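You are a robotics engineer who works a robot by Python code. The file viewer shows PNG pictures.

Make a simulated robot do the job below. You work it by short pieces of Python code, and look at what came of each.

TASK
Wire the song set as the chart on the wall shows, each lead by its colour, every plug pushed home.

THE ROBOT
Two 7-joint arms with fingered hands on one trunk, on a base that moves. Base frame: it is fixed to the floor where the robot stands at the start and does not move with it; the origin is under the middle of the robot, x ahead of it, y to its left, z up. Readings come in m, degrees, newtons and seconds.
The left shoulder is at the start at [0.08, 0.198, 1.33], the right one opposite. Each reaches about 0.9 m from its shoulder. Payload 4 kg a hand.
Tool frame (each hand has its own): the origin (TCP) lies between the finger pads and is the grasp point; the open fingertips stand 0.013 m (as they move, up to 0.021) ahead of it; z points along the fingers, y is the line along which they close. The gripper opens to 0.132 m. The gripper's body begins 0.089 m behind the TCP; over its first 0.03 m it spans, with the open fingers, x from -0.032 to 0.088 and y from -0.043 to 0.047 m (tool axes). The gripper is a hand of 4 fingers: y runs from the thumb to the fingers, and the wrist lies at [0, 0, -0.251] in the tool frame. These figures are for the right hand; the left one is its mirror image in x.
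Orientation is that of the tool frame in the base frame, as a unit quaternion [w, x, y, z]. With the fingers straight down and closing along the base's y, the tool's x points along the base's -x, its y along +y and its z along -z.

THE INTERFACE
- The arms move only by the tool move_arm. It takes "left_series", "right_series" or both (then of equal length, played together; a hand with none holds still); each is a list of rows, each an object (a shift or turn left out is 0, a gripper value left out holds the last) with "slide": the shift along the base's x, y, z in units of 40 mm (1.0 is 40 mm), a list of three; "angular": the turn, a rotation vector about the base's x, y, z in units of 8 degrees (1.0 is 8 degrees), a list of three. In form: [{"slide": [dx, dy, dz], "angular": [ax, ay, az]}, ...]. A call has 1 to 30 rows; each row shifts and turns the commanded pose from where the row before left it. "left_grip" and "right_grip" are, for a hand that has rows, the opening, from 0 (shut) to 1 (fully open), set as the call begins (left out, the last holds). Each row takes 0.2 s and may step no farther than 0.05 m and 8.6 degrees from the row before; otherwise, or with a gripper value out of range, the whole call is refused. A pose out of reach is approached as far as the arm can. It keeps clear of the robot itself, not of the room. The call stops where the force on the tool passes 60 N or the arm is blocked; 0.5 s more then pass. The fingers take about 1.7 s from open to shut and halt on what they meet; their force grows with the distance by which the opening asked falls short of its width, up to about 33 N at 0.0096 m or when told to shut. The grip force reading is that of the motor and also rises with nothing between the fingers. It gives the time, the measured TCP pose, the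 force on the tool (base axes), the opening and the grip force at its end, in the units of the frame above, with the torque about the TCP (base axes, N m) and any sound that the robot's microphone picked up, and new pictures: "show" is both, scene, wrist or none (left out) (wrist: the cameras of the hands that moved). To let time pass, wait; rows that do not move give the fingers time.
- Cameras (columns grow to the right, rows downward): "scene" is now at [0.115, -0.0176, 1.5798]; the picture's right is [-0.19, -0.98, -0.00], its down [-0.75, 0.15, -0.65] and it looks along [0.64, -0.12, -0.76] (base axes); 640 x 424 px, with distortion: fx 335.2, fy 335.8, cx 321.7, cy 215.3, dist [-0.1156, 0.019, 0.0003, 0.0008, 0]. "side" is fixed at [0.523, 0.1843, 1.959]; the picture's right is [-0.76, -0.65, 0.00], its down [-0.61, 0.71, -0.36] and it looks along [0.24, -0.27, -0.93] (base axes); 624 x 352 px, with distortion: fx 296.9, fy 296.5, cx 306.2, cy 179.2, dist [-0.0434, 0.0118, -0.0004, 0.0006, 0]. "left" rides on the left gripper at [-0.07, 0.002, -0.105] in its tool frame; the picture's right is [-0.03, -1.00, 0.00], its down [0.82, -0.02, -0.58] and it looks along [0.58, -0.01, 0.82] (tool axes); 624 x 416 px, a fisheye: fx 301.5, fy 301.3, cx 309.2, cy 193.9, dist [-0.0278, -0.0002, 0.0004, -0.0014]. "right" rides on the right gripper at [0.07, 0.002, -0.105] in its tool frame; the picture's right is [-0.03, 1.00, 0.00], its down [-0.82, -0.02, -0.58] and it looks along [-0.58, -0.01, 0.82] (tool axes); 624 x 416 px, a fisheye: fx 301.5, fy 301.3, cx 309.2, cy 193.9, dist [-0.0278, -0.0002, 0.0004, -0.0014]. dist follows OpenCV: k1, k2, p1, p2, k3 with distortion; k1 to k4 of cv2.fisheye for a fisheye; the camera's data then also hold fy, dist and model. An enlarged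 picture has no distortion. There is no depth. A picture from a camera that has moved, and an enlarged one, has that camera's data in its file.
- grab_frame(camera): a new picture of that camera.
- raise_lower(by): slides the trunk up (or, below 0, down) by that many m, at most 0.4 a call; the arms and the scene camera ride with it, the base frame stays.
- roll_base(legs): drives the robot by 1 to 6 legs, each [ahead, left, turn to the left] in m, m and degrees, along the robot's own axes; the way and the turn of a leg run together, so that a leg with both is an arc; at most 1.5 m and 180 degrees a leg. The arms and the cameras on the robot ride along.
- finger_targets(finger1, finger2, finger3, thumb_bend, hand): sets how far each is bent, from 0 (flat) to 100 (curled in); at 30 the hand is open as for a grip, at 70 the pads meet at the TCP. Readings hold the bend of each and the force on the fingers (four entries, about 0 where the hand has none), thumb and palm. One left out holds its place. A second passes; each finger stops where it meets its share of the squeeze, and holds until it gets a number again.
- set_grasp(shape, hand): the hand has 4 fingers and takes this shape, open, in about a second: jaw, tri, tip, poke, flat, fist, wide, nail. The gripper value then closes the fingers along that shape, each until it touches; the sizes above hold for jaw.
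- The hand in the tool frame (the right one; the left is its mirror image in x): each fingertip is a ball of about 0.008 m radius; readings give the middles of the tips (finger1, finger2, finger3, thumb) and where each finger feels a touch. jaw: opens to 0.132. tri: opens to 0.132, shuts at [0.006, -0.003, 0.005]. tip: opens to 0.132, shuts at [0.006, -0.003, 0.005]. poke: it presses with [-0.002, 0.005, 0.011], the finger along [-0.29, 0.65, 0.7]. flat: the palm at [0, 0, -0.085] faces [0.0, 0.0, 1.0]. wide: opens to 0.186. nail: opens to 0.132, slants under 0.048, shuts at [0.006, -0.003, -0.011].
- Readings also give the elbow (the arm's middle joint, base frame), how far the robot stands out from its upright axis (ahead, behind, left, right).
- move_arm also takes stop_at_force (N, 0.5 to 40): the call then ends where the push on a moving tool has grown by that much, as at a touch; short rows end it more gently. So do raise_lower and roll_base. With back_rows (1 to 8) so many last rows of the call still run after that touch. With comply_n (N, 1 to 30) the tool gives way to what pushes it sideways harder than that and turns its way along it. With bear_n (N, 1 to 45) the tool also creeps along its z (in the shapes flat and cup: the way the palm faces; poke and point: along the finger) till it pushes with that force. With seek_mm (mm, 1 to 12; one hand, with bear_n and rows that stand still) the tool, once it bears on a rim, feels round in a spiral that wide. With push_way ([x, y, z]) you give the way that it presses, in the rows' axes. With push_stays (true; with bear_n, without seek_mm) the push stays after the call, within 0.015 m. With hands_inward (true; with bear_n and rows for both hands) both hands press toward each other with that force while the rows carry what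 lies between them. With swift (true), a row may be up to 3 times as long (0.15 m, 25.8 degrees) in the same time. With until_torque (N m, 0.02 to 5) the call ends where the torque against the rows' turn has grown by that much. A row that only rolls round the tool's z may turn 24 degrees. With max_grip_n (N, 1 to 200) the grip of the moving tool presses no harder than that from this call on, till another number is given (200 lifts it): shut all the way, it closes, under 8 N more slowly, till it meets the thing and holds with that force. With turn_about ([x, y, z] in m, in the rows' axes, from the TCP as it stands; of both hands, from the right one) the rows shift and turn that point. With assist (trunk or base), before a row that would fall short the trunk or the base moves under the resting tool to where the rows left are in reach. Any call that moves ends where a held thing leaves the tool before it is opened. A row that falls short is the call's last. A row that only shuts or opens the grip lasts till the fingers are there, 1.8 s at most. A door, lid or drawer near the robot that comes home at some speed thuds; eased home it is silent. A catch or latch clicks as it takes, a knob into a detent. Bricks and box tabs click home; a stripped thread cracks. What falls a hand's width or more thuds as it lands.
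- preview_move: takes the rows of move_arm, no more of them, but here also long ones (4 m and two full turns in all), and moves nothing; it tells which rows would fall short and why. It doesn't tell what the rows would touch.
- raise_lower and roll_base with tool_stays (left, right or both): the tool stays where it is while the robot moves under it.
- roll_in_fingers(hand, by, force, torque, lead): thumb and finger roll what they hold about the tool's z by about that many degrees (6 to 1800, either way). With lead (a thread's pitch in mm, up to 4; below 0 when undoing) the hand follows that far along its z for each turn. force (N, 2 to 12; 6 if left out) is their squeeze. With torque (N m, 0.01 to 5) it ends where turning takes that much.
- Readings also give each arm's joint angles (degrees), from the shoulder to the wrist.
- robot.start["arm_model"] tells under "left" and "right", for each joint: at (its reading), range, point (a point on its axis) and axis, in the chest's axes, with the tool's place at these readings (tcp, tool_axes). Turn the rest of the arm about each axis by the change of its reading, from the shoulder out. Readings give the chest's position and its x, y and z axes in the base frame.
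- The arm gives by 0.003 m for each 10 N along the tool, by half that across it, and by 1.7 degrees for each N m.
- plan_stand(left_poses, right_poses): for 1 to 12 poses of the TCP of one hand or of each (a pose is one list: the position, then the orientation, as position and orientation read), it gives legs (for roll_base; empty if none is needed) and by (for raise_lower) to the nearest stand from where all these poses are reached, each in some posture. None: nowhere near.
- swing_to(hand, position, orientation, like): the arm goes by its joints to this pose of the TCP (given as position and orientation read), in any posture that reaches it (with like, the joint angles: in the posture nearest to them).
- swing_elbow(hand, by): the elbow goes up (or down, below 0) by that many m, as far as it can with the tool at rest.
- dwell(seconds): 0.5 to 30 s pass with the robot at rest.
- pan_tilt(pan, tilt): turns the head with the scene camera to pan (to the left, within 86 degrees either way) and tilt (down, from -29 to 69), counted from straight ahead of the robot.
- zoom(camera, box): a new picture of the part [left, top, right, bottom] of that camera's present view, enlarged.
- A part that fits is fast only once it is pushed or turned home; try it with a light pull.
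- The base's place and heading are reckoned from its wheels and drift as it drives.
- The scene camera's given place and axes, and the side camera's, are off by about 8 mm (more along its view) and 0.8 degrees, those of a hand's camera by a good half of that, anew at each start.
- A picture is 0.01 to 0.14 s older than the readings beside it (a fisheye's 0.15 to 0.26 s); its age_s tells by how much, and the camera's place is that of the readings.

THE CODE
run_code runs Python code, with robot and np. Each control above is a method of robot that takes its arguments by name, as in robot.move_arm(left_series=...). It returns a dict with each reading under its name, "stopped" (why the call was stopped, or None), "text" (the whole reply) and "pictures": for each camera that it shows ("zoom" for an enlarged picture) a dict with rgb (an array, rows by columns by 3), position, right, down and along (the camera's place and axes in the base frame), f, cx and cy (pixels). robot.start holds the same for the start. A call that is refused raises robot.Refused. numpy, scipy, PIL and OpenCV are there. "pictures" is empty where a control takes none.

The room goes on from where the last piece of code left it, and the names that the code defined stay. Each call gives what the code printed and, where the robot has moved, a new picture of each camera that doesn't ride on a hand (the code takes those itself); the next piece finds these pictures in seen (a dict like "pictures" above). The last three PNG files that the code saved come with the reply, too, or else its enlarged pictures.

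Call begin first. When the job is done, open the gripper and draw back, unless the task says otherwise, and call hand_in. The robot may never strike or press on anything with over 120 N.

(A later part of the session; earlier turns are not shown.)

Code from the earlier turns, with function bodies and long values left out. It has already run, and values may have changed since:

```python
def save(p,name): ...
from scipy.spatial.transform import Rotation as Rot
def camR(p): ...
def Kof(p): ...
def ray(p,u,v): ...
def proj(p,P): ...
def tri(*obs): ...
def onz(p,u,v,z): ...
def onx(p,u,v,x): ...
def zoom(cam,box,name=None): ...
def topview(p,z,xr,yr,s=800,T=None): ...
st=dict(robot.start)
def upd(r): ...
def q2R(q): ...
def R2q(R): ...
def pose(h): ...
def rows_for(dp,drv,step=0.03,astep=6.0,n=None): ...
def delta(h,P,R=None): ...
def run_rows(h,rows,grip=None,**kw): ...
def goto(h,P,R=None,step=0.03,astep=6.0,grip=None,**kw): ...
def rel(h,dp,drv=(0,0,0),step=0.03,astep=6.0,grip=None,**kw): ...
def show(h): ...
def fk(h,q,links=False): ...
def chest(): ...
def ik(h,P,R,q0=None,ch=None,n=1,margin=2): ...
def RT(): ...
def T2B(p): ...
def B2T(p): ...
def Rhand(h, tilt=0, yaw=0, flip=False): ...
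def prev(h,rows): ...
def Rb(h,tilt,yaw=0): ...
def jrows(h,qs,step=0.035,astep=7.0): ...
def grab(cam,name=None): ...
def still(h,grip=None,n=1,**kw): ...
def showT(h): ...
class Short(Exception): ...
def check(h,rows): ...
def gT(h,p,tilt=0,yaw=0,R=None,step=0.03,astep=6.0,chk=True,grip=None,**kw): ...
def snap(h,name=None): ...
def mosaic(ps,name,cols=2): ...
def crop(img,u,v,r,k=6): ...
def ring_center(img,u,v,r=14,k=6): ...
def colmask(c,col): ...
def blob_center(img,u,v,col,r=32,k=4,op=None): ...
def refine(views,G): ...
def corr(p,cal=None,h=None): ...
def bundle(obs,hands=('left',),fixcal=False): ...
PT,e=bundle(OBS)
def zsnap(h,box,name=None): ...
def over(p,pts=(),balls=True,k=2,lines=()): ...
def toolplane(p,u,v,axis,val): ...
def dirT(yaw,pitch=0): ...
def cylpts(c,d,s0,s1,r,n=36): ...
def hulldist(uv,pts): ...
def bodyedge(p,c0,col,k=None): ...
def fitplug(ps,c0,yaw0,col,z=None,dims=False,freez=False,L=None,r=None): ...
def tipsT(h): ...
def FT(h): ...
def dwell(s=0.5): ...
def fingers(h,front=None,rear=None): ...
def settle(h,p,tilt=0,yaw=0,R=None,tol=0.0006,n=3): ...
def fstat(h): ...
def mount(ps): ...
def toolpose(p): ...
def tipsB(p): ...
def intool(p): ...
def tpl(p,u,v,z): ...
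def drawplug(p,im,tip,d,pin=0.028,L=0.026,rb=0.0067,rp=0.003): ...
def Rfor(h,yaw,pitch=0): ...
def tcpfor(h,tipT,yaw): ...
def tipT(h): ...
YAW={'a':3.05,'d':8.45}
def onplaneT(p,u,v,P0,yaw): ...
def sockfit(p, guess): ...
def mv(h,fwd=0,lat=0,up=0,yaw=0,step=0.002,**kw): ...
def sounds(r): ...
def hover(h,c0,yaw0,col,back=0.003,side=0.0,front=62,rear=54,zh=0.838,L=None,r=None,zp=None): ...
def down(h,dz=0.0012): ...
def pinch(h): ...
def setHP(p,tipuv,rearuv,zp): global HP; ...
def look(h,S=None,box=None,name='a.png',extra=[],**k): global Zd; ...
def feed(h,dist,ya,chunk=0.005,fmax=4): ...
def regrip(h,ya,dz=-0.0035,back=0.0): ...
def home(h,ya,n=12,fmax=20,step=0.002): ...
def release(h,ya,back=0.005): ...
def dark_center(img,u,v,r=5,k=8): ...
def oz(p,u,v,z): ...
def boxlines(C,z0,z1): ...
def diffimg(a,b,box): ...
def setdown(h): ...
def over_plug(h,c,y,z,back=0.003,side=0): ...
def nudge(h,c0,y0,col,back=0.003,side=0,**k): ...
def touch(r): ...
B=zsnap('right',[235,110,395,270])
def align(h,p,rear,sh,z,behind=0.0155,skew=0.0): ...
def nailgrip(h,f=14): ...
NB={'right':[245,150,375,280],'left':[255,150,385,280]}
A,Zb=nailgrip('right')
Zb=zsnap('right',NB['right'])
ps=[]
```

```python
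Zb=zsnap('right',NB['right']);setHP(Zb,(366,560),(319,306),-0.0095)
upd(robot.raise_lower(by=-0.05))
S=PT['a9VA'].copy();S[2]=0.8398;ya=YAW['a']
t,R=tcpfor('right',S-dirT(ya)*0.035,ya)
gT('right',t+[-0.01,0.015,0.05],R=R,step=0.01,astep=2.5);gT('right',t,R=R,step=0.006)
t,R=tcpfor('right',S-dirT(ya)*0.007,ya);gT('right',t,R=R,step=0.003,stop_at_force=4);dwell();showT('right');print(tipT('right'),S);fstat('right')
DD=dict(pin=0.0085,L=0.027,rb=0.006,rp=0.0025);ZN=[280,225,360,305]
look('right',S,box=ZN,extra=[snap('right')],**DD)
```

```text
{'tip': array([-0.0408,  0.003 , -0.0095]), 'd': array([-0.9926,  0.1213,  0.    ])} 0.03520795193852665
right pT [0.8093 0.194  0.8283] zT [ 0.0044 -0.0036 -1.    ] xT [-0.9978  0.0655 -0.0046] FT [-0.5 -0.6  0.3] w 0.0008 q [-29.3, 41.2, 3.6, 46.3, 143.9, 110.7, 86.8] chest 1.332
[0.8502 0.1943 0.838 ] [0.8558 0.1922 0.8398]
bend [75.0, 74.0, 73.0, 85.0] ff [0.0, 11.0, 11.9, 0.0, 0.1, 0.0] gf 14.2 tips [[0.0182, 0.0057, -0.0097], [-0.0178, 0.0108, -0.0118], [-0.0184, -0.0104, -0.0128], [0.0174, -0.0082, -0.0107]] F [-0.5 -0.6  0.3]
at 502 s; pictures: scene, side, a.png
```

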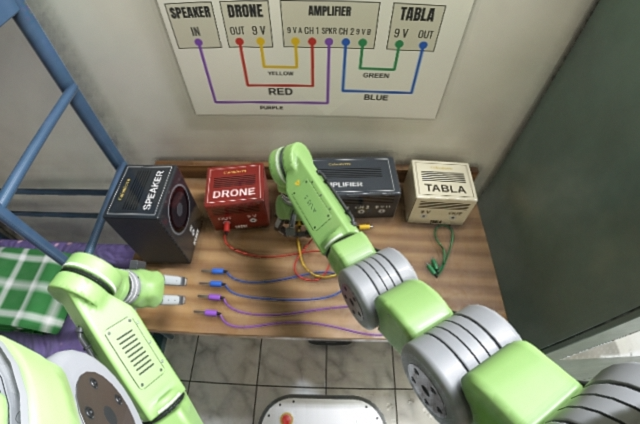

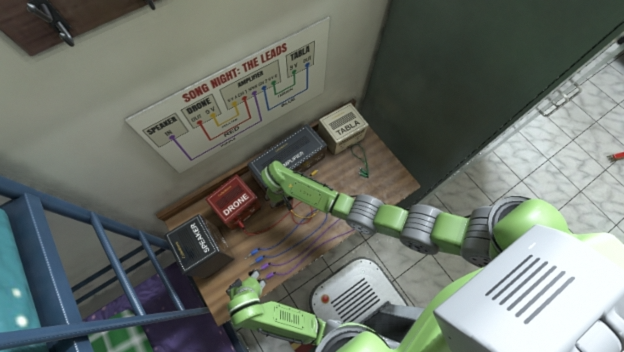

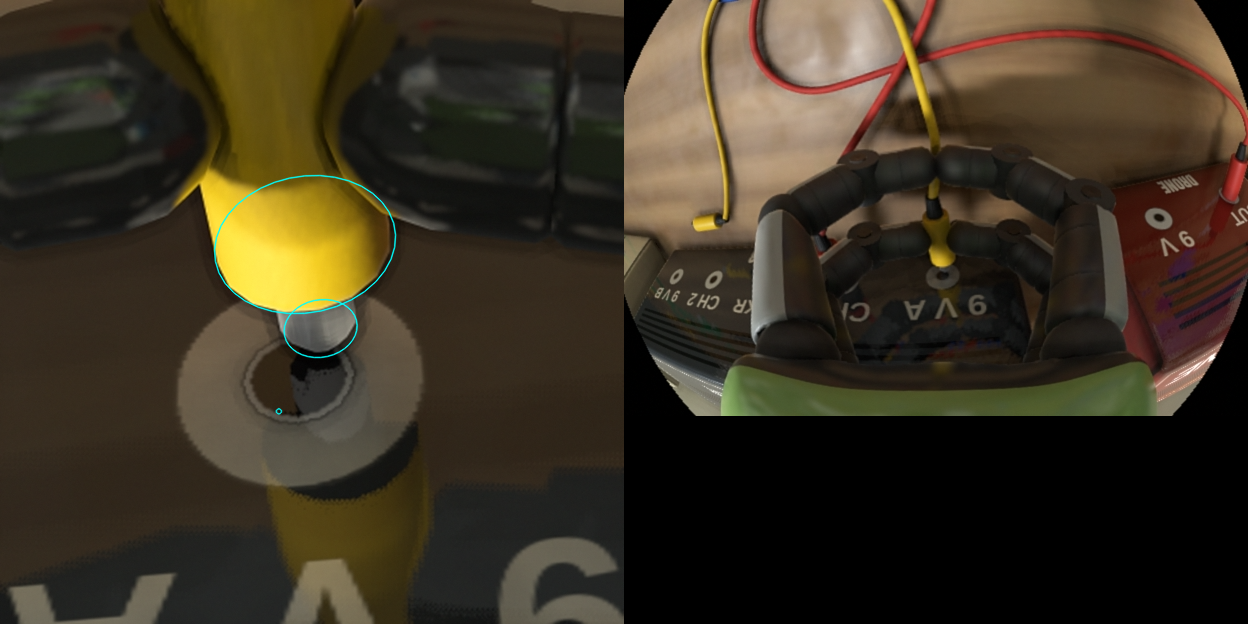

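```python
mv('right',0,-0.0016,0.0021,ya);dwell();print(tipT('right'));look('right',None,box=ZN,**DD)
```

```text
[0.849  0.1918 0.8399]
at 503 s; pictures: scene, side, a.png
```

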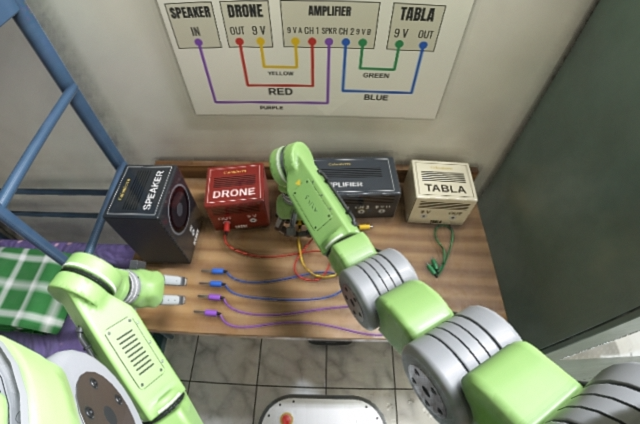

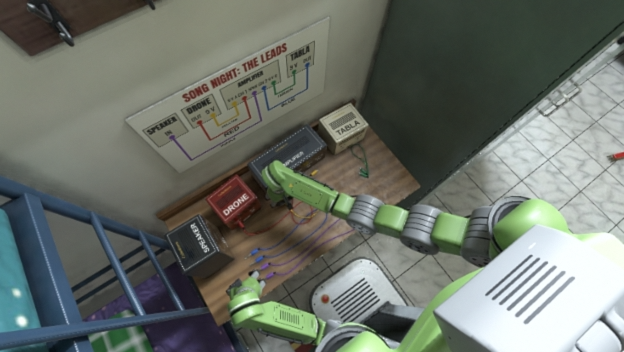

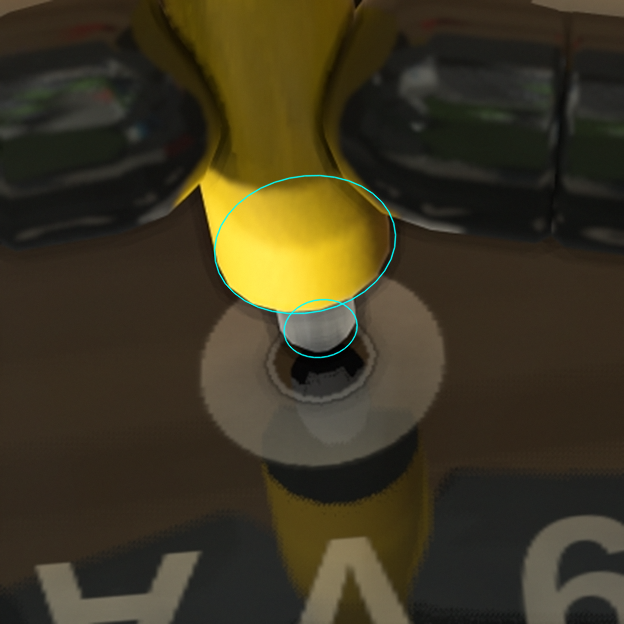

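```python
mv('right',0,-0.0001,0.0006,ya);feed('right',0.009,ya,chunk=0.003,fmax=3.5);look('right',None,box=ZN,**DD)
```

```text
[0.8532 0.1922 0.8403] [-0.8  0.2 -1.3] [11.1, 11.9]
[0.8559 0.1925 0.8413] [-3.5  0.1  1.3] [11.0, 12.1]
[0.8566 0.1924 0.8409] [-7.2 -0.2  1.6] [11.1, 13.0]
at 508 s; pictures: scene, side, a.png
```

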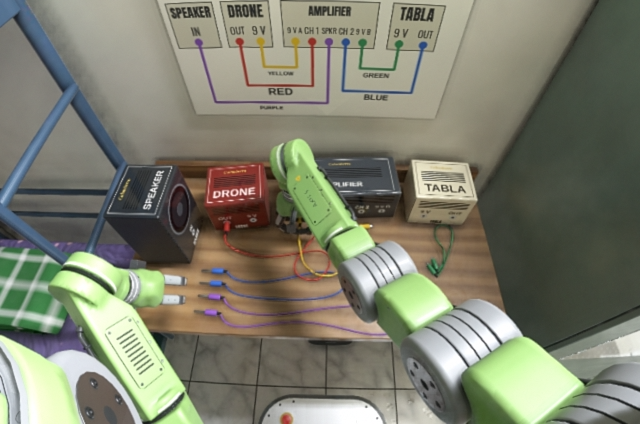

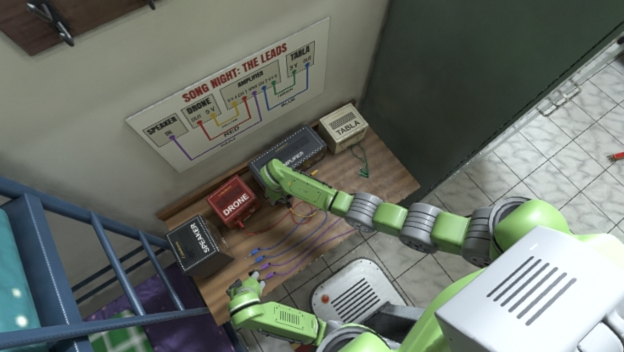

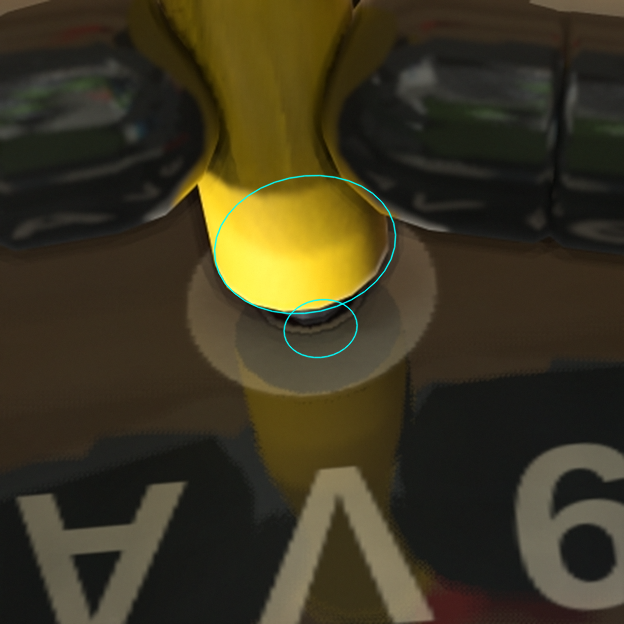

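```python
still('right',0.0,n=3,max_grip_n=24);fstat('right')
home('right',ya,n=8,fmax=19,step=0.0015);fstat('right');look('right',None,box=[265,200,375,310],**DD)
```

```text
bend [75.0, 74.0, 74.0, 85.0] ff [0.0, 19.4, 20.3, 0.0, 0.1, 0.1] gf 24.2 tips [[0.0182, 0.0057, -0.0097], [-0.0178, 0.0108, -0.0118], [-0.0184, -0.0104, -0.0128], [0.0187, -0.0069, -0.0106]] F [-6.3  0.8  0.6]
2.9 [-5.   2.1  0.6] [22.0, 20.8] []
3.6 [-5.2  0.8 -0.4] [21.8, 21.0] ['heard: snap']
5.9 [-7.3  1.4 -0.3] [21.8, 21.3] []
6.2 [-9.7  0.3  0.4] [21.2, 21.8] []
6.3 [-12.7   0.9   0.8] [21.8, 22.2] []
bend [75.0, 74.0, 74.0, 85.0] ff [0.1, 21.8, 22.2, 0.0, 0.0, 0.0] gf 24.3 tips [[0.0182, 0.0057, -0.0097], [-0.0178, 0.0108, -0.0118], [-0.0184, -0.0104, -0.0128], [0.0187, -0.0069, -0.0106]] F [-12.7   0.9   0.8]
at 514 s; pictures: scene, side, a.png
```

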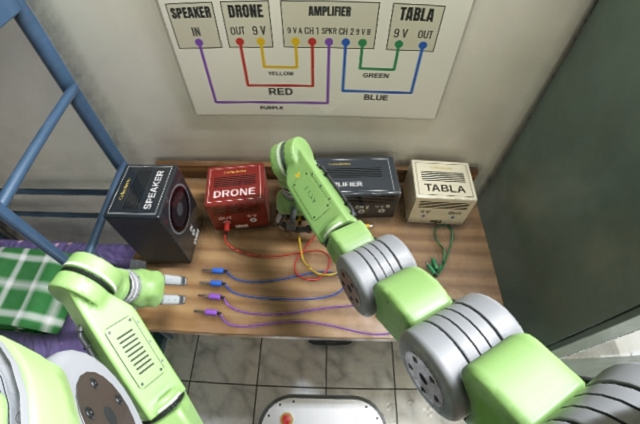

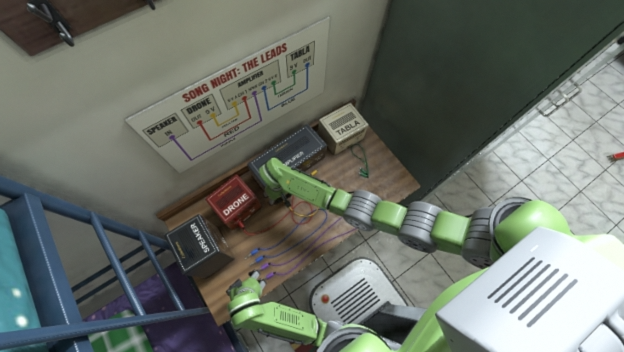

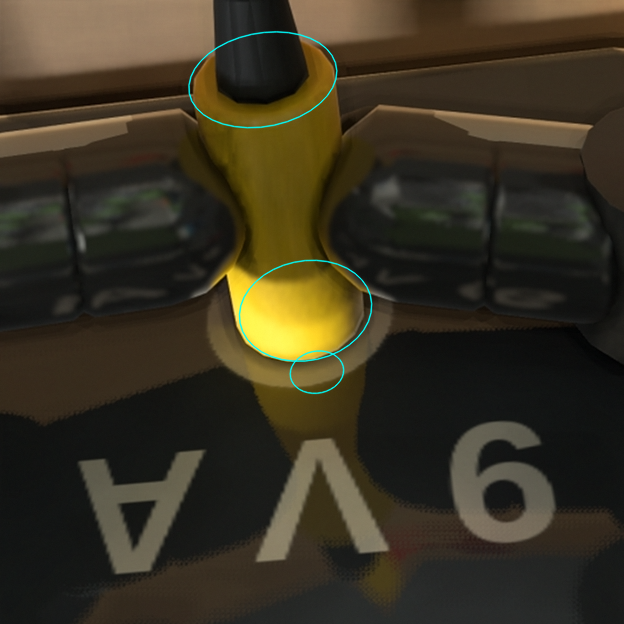

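```python
def release(h,ya,back=0.005,g=0.25):
    mv(h,-back,0,0,ya);dwell();print('eased',FT(h));still(h,g,n=4);dwell()
    mv(h,-0.004,0,0.03,ya,step=0.005,stop_at_force=5);mv(h,-0.008,0,0.04,ya,step=0.01,stop_at_force=6)
release('right',ya,back=0.006,g=0.17)
gT('right',[0.76,0.10,0.93],10,0,grip=0.8);dwell();A=snap('right')
gT('right',[0.74,0.03,0.90],0,-50);dwell();B=snap('right');showT('right')
mosaic([A,B],'a.png');zoom('scene',[200,190,480,320],'b.png');
```

```text
eased [ 1.8  1.6 -1.8]
right pT [0.7393 0.0291 0.899 ] zT [-0.0056 -0.0045 -1.    ] xT [-0.6416  0.7671  0.0001] FT [-0.8  0.3 -0.1] w 0.1038 q [-14.9, 5.9, 30.5, 79.5, 111.9, 157.0, 86.7] chest 1.331
at 527 s; pictures: scene, side, a.png, b.png
```

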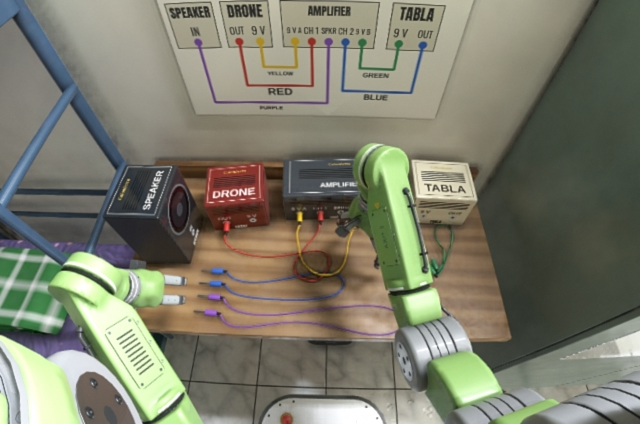

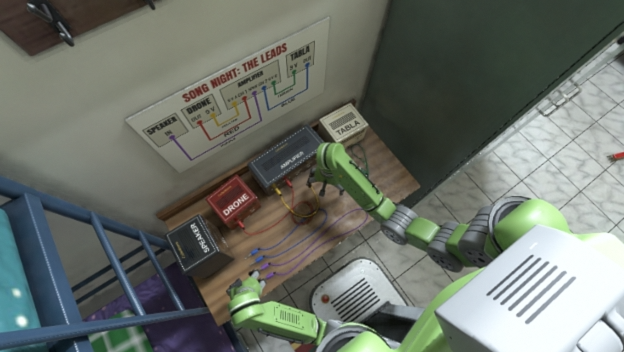

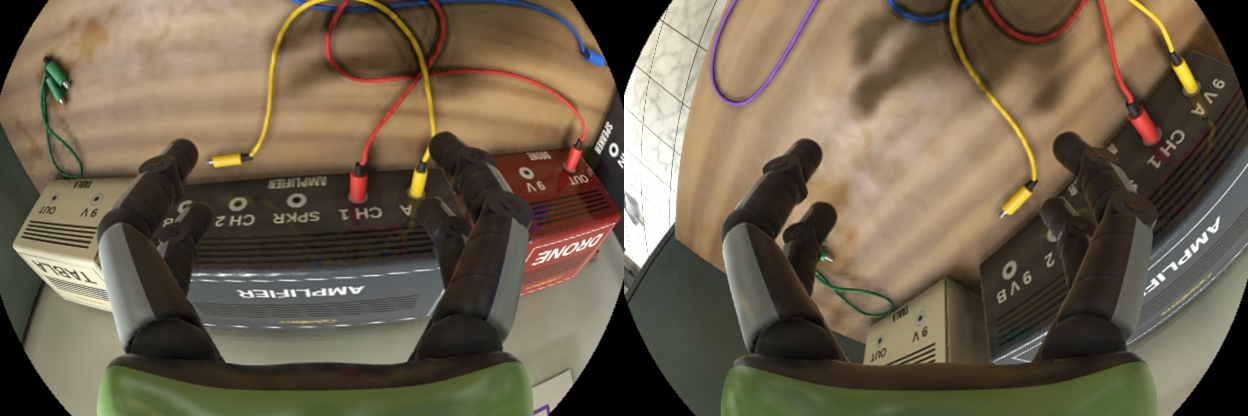

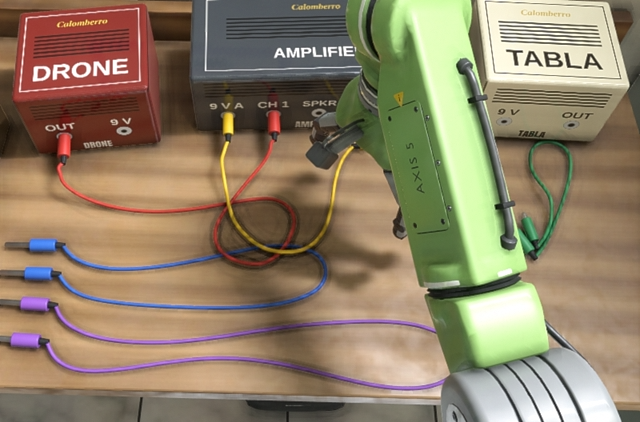

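```python
c0=B2T(tri((corr(A),228,160),(corr(B),393,200))[0]);print(c0,oz(A,228,160,0.8065),oz(B,393,200,0.8065),oz(A,207,164,0.8065))
c0=(oz(A,228,160,0.8065)+oz(B,393,200,0.8065))/2
def front_to(h,pf,tilt,yaw,**kw):
    R=Rhand(h,tilt,yaw);f=np.array(st[h+'_fingertips'])[1:3].mean(0);f[1]=0
    return gT(h,np.array(pf)-B2T(R@f),R=R,**kw)
gT('right',[0.79,0.02,0.89],15,0,grip=0.25);still('right',0.25,n=3);fingers('right',front=69);fstat('right')
front_to('right',[c0[0]+0.018,c0[1],0.835],15,3,step=0.008,stop_at_force=4);dwell();print(tipsT('right'));A=snap('right')
mosaic([over(A,[c0],k=1)],'a.png',1)
```

```text
[0.8073 0.0309 0.8463] [0.8384 0.0169 0.8065] [0.8359 0.0155 0.8065] [ 0.8421 -0.0057  0.8065]
bend [65.0, 73.0, 73.0, 47.0] ff [0.0, 0.0, 0.0, 0.0, 0.0, 0.0] gf 0.0 tips [[0.0179, 0.0249, -0.011], [-0.0181, 0.0067, -0.002], [-0.018, -0.0075, -0.0026], [0.0178, -0.0239, -0.0115]] F [0.4 0.3 0.9]
STOPPED: stopped in row 10 (right hand): the force on the tool changed by as much as was asked; the commanded pose now lies on the row's line, as far along as the tool got
[[ 0.8158  0.0391  0.8352]
 [ 0.8553  0.0259  0.8288]
 [ 0.8566  0.0063  0.8294]
 [ 0.8182 -0.0097  0.8358]]
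at 535 s; pictures: scene, side, a.png
```

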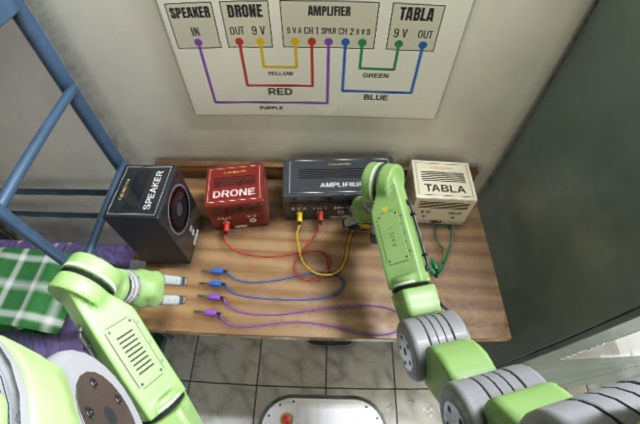

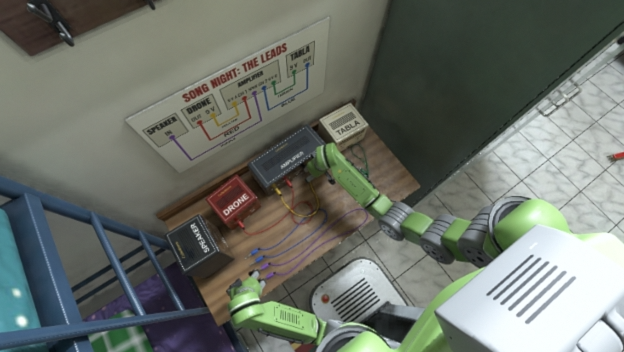

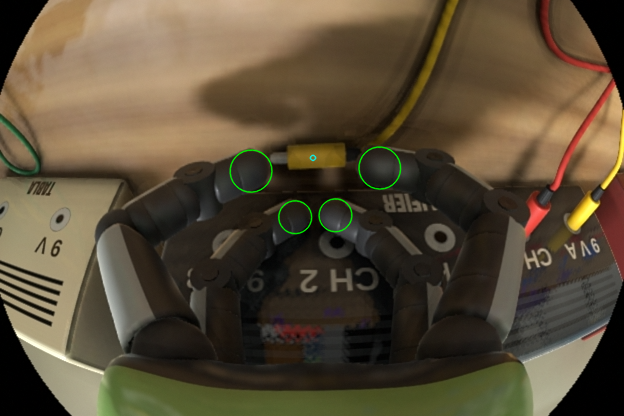

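```python
mv('right',-0.0025,0.002,0,3);dwell();tz=tipsT('right')[1:3,2].mean()
r=rel('right',[0,0,0.8108-tz],step=0.002,stop_at_force=4);dwell();print(tipsT('right'));A=snap('right')
r=rel('right',T2B([-0.085,0.0,0.0]),step=0.004,stop_at_force=5);B=snap('right')
mv('right',0.004,0,0.03,0,step=0.006);dwell();C=snap('right')
gT('right',[0.70,-0.05,0.95],15,0);gT('right',[0.62,-0.2,0.95],20,0)
mosaic([A,B,C,zoom('scene',[260,190,480,320])],'a.png')
```

```text
STOPPED: stopped in row 2 (right hand): the held thing left the tool; the commanded pose is now the measured one
[[ 0.8155  0.0398  0.8174]
 [ 0.8557  0.0263  0.8118]
 [ 0.8566  0.0072  0.8108]
 [ 0.8179 -0.0089  0.818 ]]
at 550 s; pictures: scene, side, a.png
```

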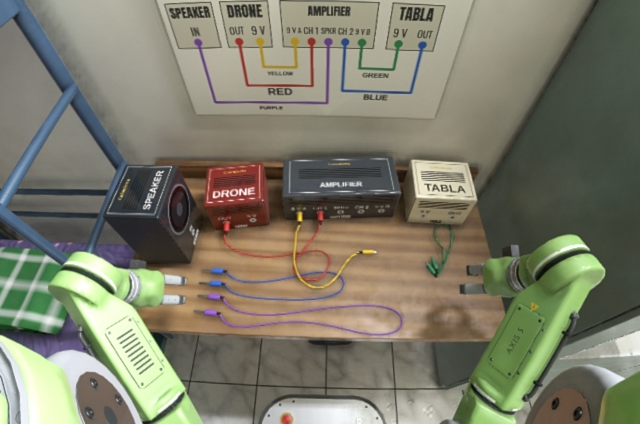

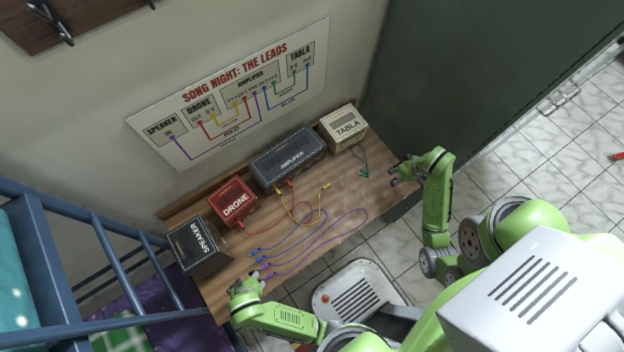

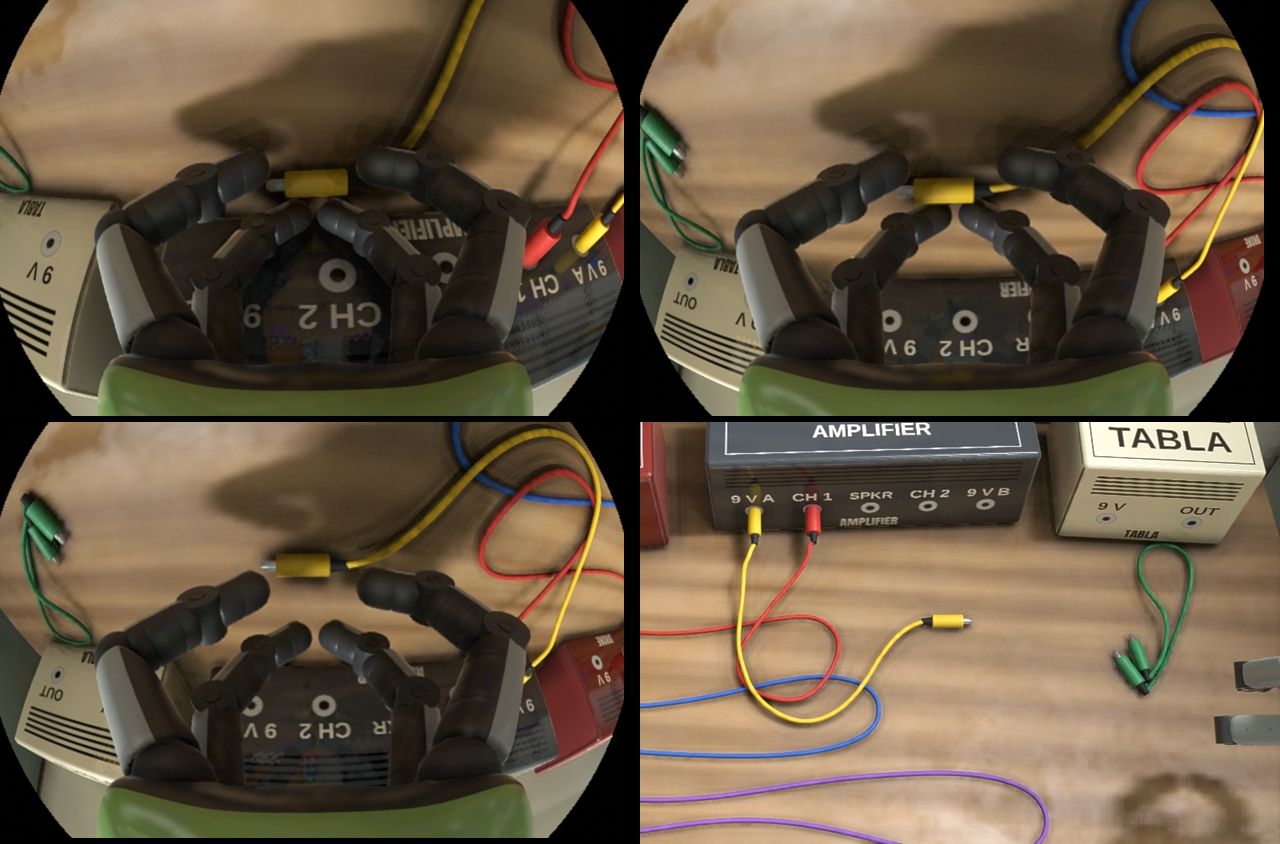

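```python
c0=oz(C,303,144,0.8065);c1=oz(C,262,145,0.8065);c2=oz(C,347,143,0.8065);y0=np.degrees(np.arctan2(*(c1-c2)[1::-1]));print(c0,y0)
upd(robot.set_grasp(shape='nail',hand='left'));still('left',0.18,n=2)
gT('left',[0.68,0.25,0.94],10,-40);gT('left',over_plug('left',c0,y0,0.88),0,y0)
gT('left',over_plug('left',c0,y0,0.82),0,y0,step=0.008,stop_at_force=4);dwell();showT('left')
NW={'left':[240,110,400,270],'right':[235,110,395,270]}
B=zsnap('left',NW['left']);mosaic([over(B,[c0],k=1)],'a.png',1)
```

```text
[0.758  0.011  0.8065] -87.01933899753743
left pT [0.7586 0.0322 0.8197] zT [ 0.0028  0.0004 -1.    ] xT [ 0.0548 -0.9985 -0.0003] FT [0.6 0.3 0.1] w 0.0235 q [-32.6, 24.1, 20.9, 49.4, 141.5, 115.5, -2.4] chest 1.331
at 563 s; pictures: scene, side, a.png
```

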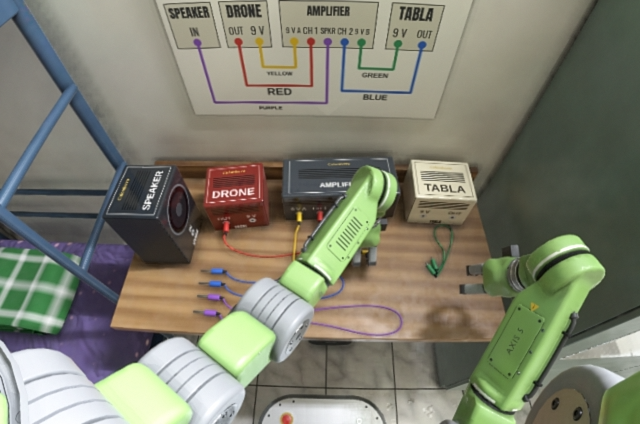

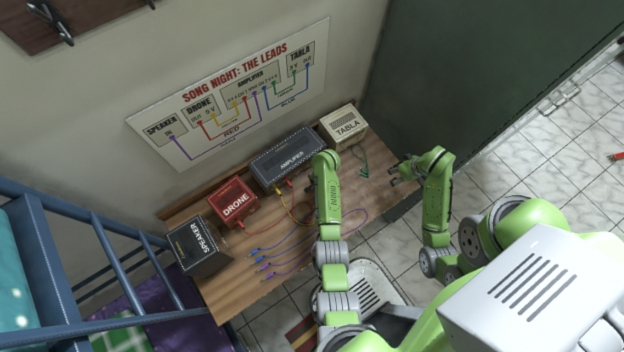

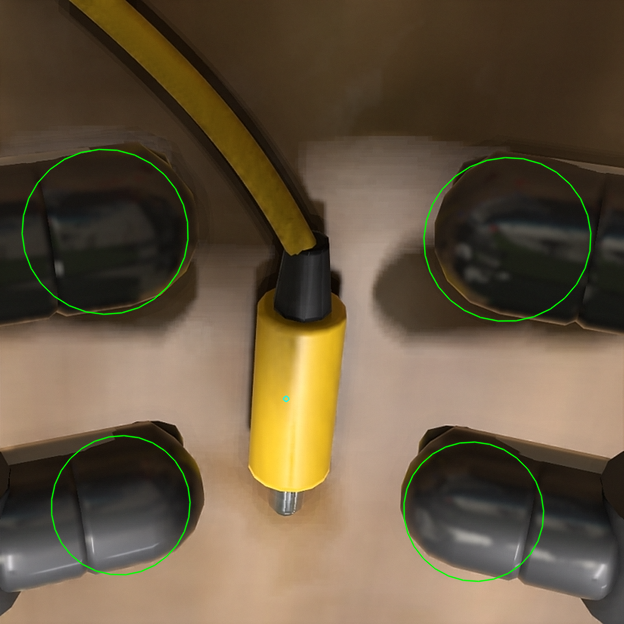

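```python
def align_cord(h,p,joint,cord,zt,frac=1.0,plugtip=None,jb=0.0205):
    J=tpl(p,*joint,zt);Cc=tpl(p,*cord,zt+0.002);sx=1 if h=='left' else -1
    d=J-Cc;d[2]=0;n=np.linalg.norm(d);d/=n
    if plugtip is not None:
        e=tpl(p,*plugtip,zt)-J;print('joint to tip',np.linalg.norm(e));e/=np.linalg.norm(e);d=d*frac+e*(1-frac);d/=np.linalg.norm(d)
    P,R=pose(h);dB=R@d;fB=R@np.array([sx,0,0.]);ang=np.degrees(np.arctan2(np.cross(fB,dB)[2],fB@dB))
    Rz=Rot.from_euler('z',ang,degrees=True).as_matrix();dp=R@(J+d*jb)-Rz@R@np.array([sx*0.018,0,zt]);dp[2]=0
    print('cord len',n,'turn',round(ang,1),'shift',B2T(dp));rel(h,dp,[0,0,ang],step=0.003,astep=3)
rel('left',[0,0,0.004]);still('left',0.3,n=3)
align_cord('left',B,(303,246),(212,125),0.013,frac=0.85,plugtip=(285,505));dwell()
gT('left',B2T(pose('left')[0])*[1,1,0]+[0,0,0.806],R=pose('left')[1],step=0.003,stop_at_force=4);dwell()
C=zsnap('left',NW['left']);mosaic([over(C,k=1)],'a.png',1);showT('left')
```

```text
joint to tip 0.04406238105566437
cord len 0.01868477957903929 turn 31.3 shift [0.0021 0.0009 0.    ]
left pT [0.7593 0.0322 0.8068] zT [ 0.0005 -0.0044 -1.    ] xT [ 0.5623 -0.8269  0.0039] FT [-0.7  0.6 -0.8] w 0.0386 q [-32.3, 26.5, 16.0, 50.1, 143.2, 112.8, 29.9] chest 1.331
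at 570 s; pictures: scene, side, a.png
```

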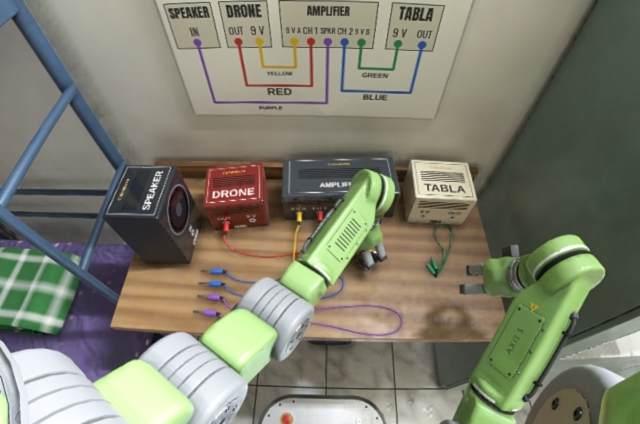

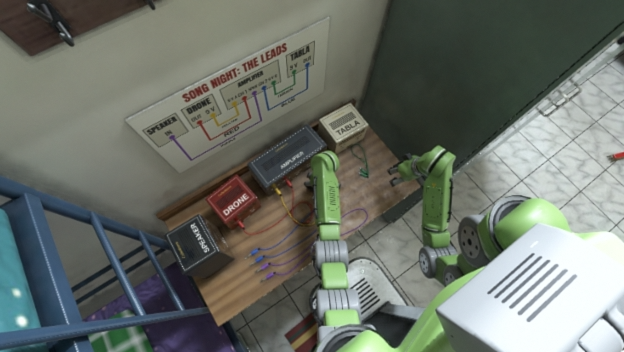

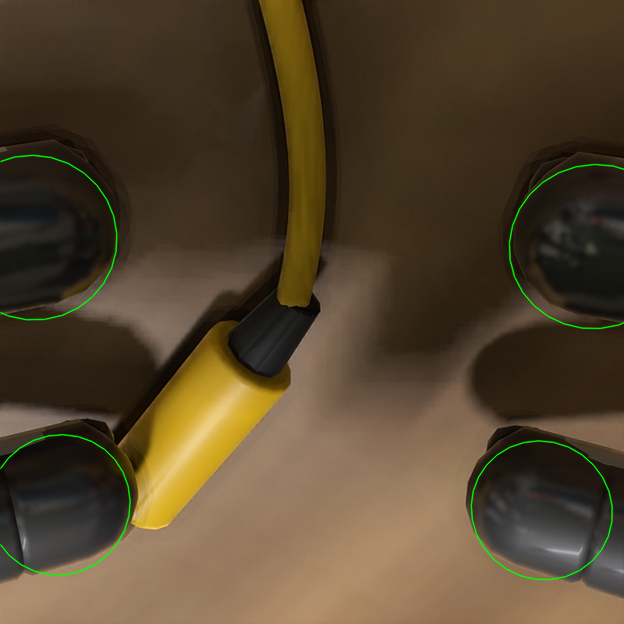

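```python
R=pose('left')[1];rel('left',R@[0,0.004,0])
r=rel('left',[0,0,-0.012],step=0.001,stop_at_force=3);print(pose('left')[0][2]);rel('left',[0,0,0.001]);rel('left',R@[0,-0.004,0],step=0.001)
A,Zb=nailgrip('left');mosaic([over(A,k=1),over(Zb,k=1)],'a.png')
```

```text
STOPPED: stopped in row 12 (left hand): the force on the tool changed by as much as was asked; the commanded pose now lies on the row's line, as far along as the tool got
0.7976
STOPPED: stopped in row 3 (left hand): the force on the tool changed by as much as was asked; the commanded pose now lies on the row's line, as far along as the tool got
['left_touch: [[-0.0179, 0.0051, -0.0031], [0.0193, 0.0053, -0.0101], [0.0181, -0.0079, -0.0099], [-0.0175, -0.0099, -0.0022]]']
z touch 0.797 closed 0.7983 [1.3, 5.5, 5.7, 0.0, 0.3, 0.1]
['left_touch: [-, [0.0199, 0.0057, -0.0091], [0.0163, -0.0065, -0.0088], -]']
bend [76.0, 74.0, 73.0, 59.0] ff [0.0, 9.5, 10.0, 0.1, 0.0, 0.0] gf 14.3 tips [[-0.0179, 0.0049, -0.0115], [0.0179, 0.0104, -0.0114], [0.0178, -0.012, -0.0129], [-0.0175, -0.01, -0.0119]] F [-0.3  1.1  0.7]
at 582 s; pictures: scene, side, a.png
```

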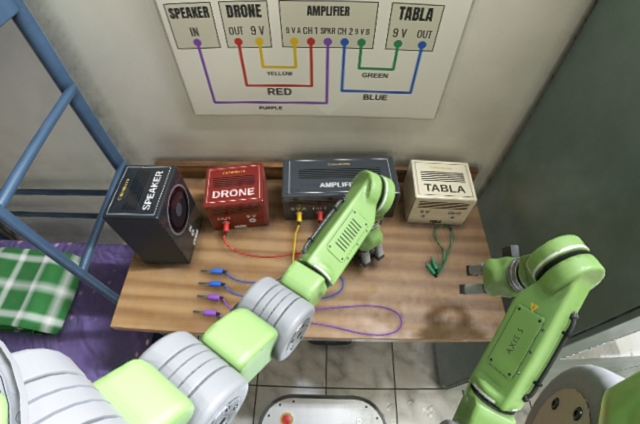

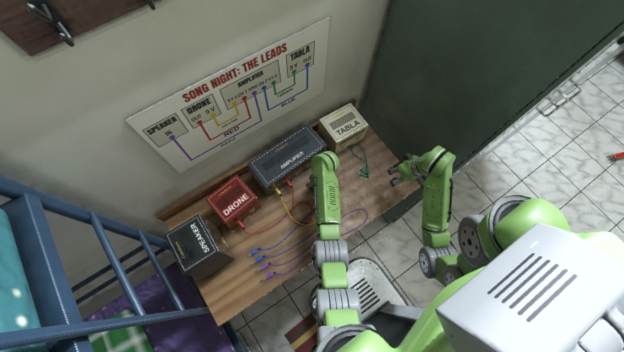

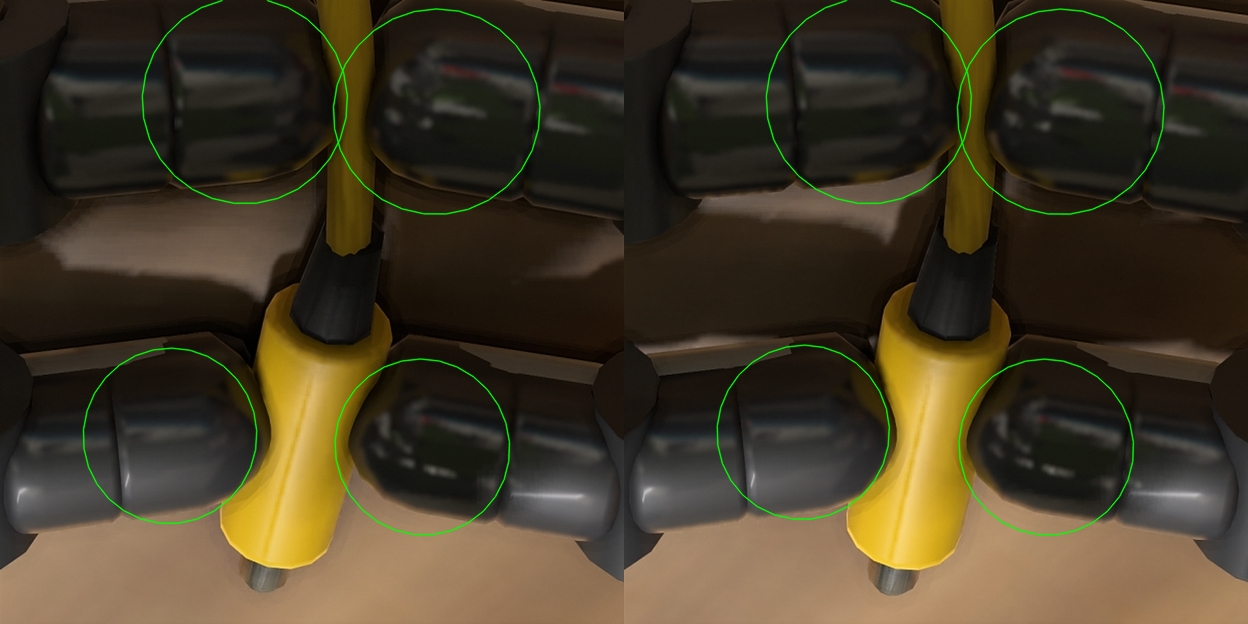

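```python
setHP(Zb,(268,578),(323,318),-0.009)
r=rel('left',[0,0,-0.012],step=0.001,stop_at_force=3)
still('left',0.17,n=4);rel('left',[0,0,0.002]);dwell();B=zsnap('left',NW['left']);mosaic([over(B,k=1)],'a.png',1);showT('left')
```

```text
{'tip': array([ 0.0413,  0.0015, -0.009 ]), 'd': array([0.9936, 0.1126, 0.    ])} 0.03551551137004258
STOPPED: stopped in row 9 (left hand): the force on the tool changed by as much as was asked; the commanded pose now lies on the row's line, as far along as the tool got
left pT [0.7599 0.0335 0.7984] zT [ 0.0005 -0.0044 -1.    ] xT [ 0.5623 -0.8269  0.0039] FT [-0.4 -0.1  0.7] w 0.0228 q [-32.3, 27.1, 14.7, 49.3, 144.2, 110.7, 31.0] chest 1.331
at 587 s; pictures: scene, side, a.png
```

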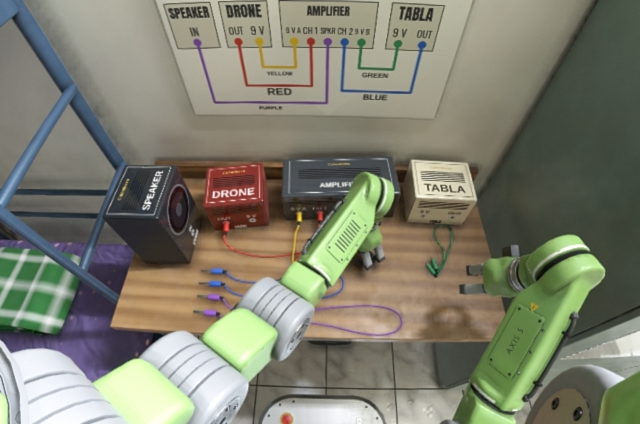

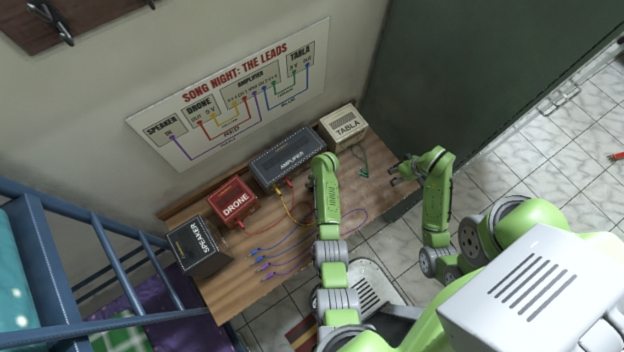

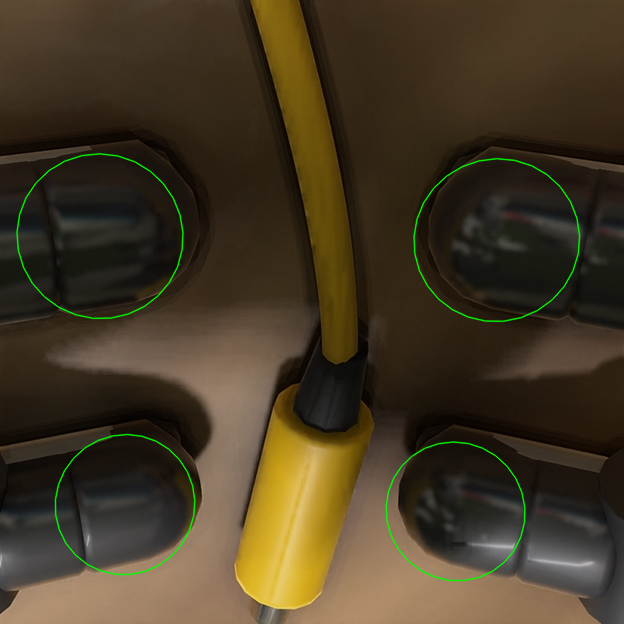

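```python
align_cord('left',B,(343,357),(330,225),-0.008,frac=1.15,plugtip=(268,618),jb=0.0205)
A,Zb=nailgrip('left');mosaic([over(A,k=1),over(Zb,k=1)],'a.png')
```

```text
joint to tip 0.04326418470263109
cord len 0.015380070180158092 turn 10.6 shift [0.0048 0.0022 0.    ]
STOPPED: stopped in row 5 (left hand): the force on the tool changed by as much as was asked; the commanded pose now lies on the row's line, as far along as the tool got
['left_touch: [[-0.0178, 0.0073, -0.0032], [0.018, 0.0062, -0.0093], [0.0179, -0.0062, -0.01], [-0.0189, -0.0094, -0.0033]]']
z touch 0.7977 closed 0.7972 [0.5, 6.4, 6.8, 0.1, 0.6, 0.0]
['left_touch: [-, [0.0189, 0.0052, -0.0095], [0.0186, -0.0064, -0.0093], -]']
bend [75.0, 74.0, 74.0, 60.0] ff [0.0, 10.5, 10.6, 0.0, 0.0, 0.1] gf 14.0 tips [[-0.0182, 0.0051, -0.0112], [0.0179, 0.01, -0.0118], [0.0184, -0.0105, -0.0121], [-0.0182, -0.0094, -0.0107]] F [-0.2 -0.8 -0.2]
at 595 s; pictures: scene, side, a.png
```

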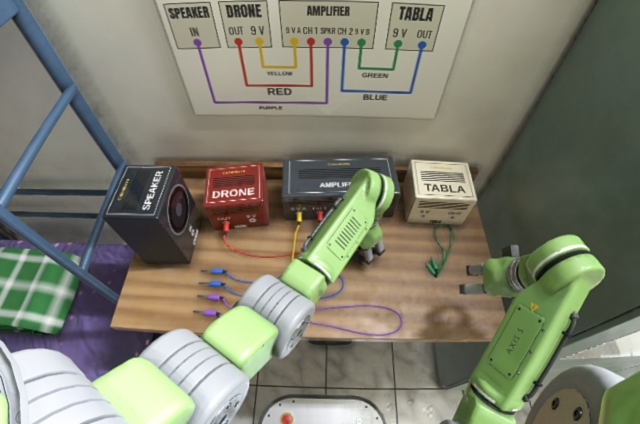

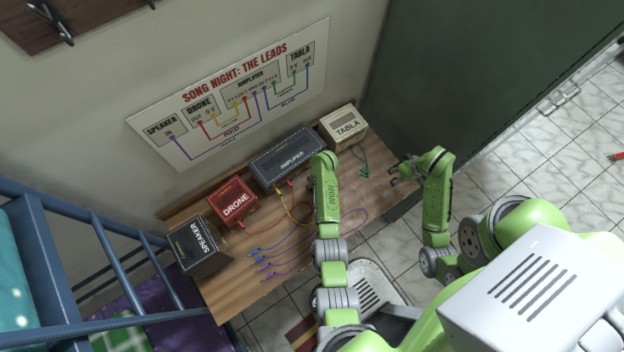

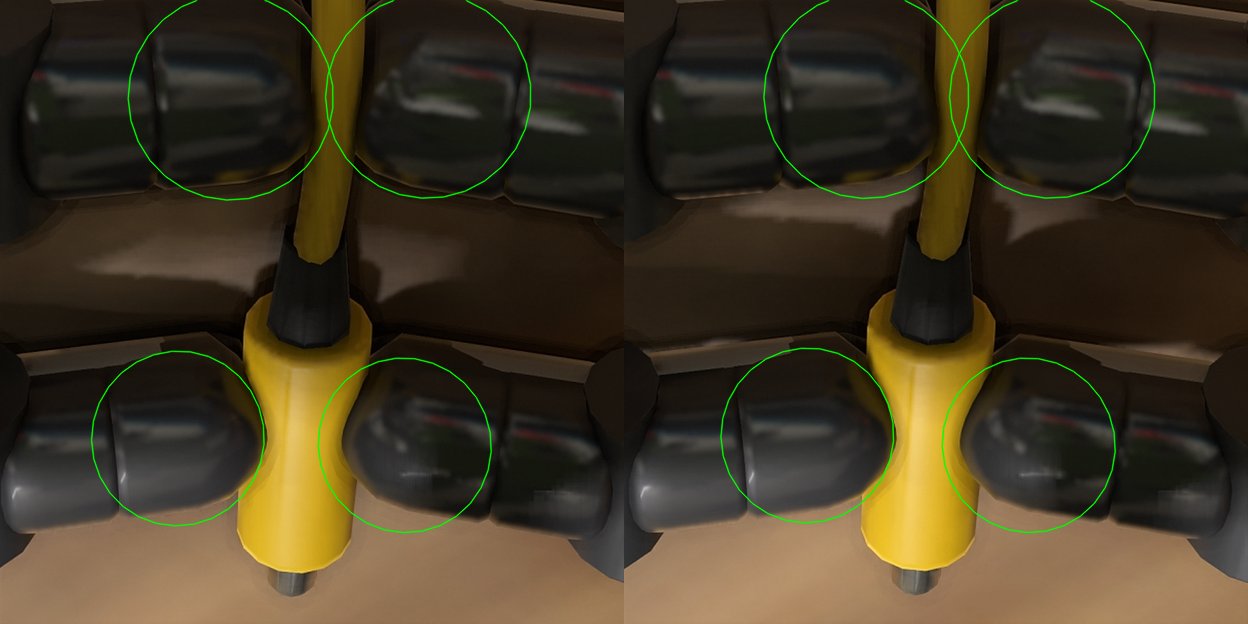

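```python
setHP(Zb,(290,578),(307,322),-0.009)
S=PT['d9V']+dirT(8.45)*0.003;S[2]=0.8398;ya=YAW['d']
p0=B2T(pose('left')[0]);gT('left',p0+[-0.005,0.01,0.08],R=pose('left')[1],step=0.008)
gT('left',[0.73,0.16,0.92],0,-20,step=0.01,astep=3);gT('left',[0.73,0.29,0.90],0,5,step=0.01,astep=3);print(st['left_finger forces'])
t,R=tcpfor('left',S-dirT(ya)*0.035,ya);gT('left',t,R=R,step=0.008)
t,R=tcpfor('left',S-dirT(ya)*0.008,ya);gT('left',t,R=R,step=0.003,stop_at_force=4);dwell();showT('left');print(tipT('left'),S);fstat('left')
ZNL=[275,228,355,308]
look('left',S,box=ZNL,extra=[snap('left')],**DD)
```

```text
{'tip': array([ 0.0412, -0.0008, -0.009 ]), 'd': array([1.    , 0.0085, 0.    ])} 0.03474017609773583
[0.0, 10.5, 10.6, 0.0, 0.0, 0.0]
left pT [0.7834 0.3057 0.8314] zT [ 0.0047 -0.0031 -1.    ] xT [0.9879 0.1552 0.0042] FT [-0.8 -1.   0. ] w 0.003 q [-0.8, 10.3, 24.5, 67.8, 134.4, 127.9, 54.5] chest 1.335
[0.8239 0.3129 0.8406] [0.8311 0.3143 0.8398]
bend [75.0, 74.0, 74.0, 60.0] ff [0.0, 10.5, 10.7, 0.1, 0.0, 0.1] gf 14.0 tips [[-0.0182, 0.0051, -0.0112], [0.0179, 0.01, -0.0118], [0.0184, -0.0105, -0.0121], [-0.0182, -0.0094, -0.0107]] F [-0.8 -1.   0. ]
at 610 s; pictures: scene, side, a.png
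```

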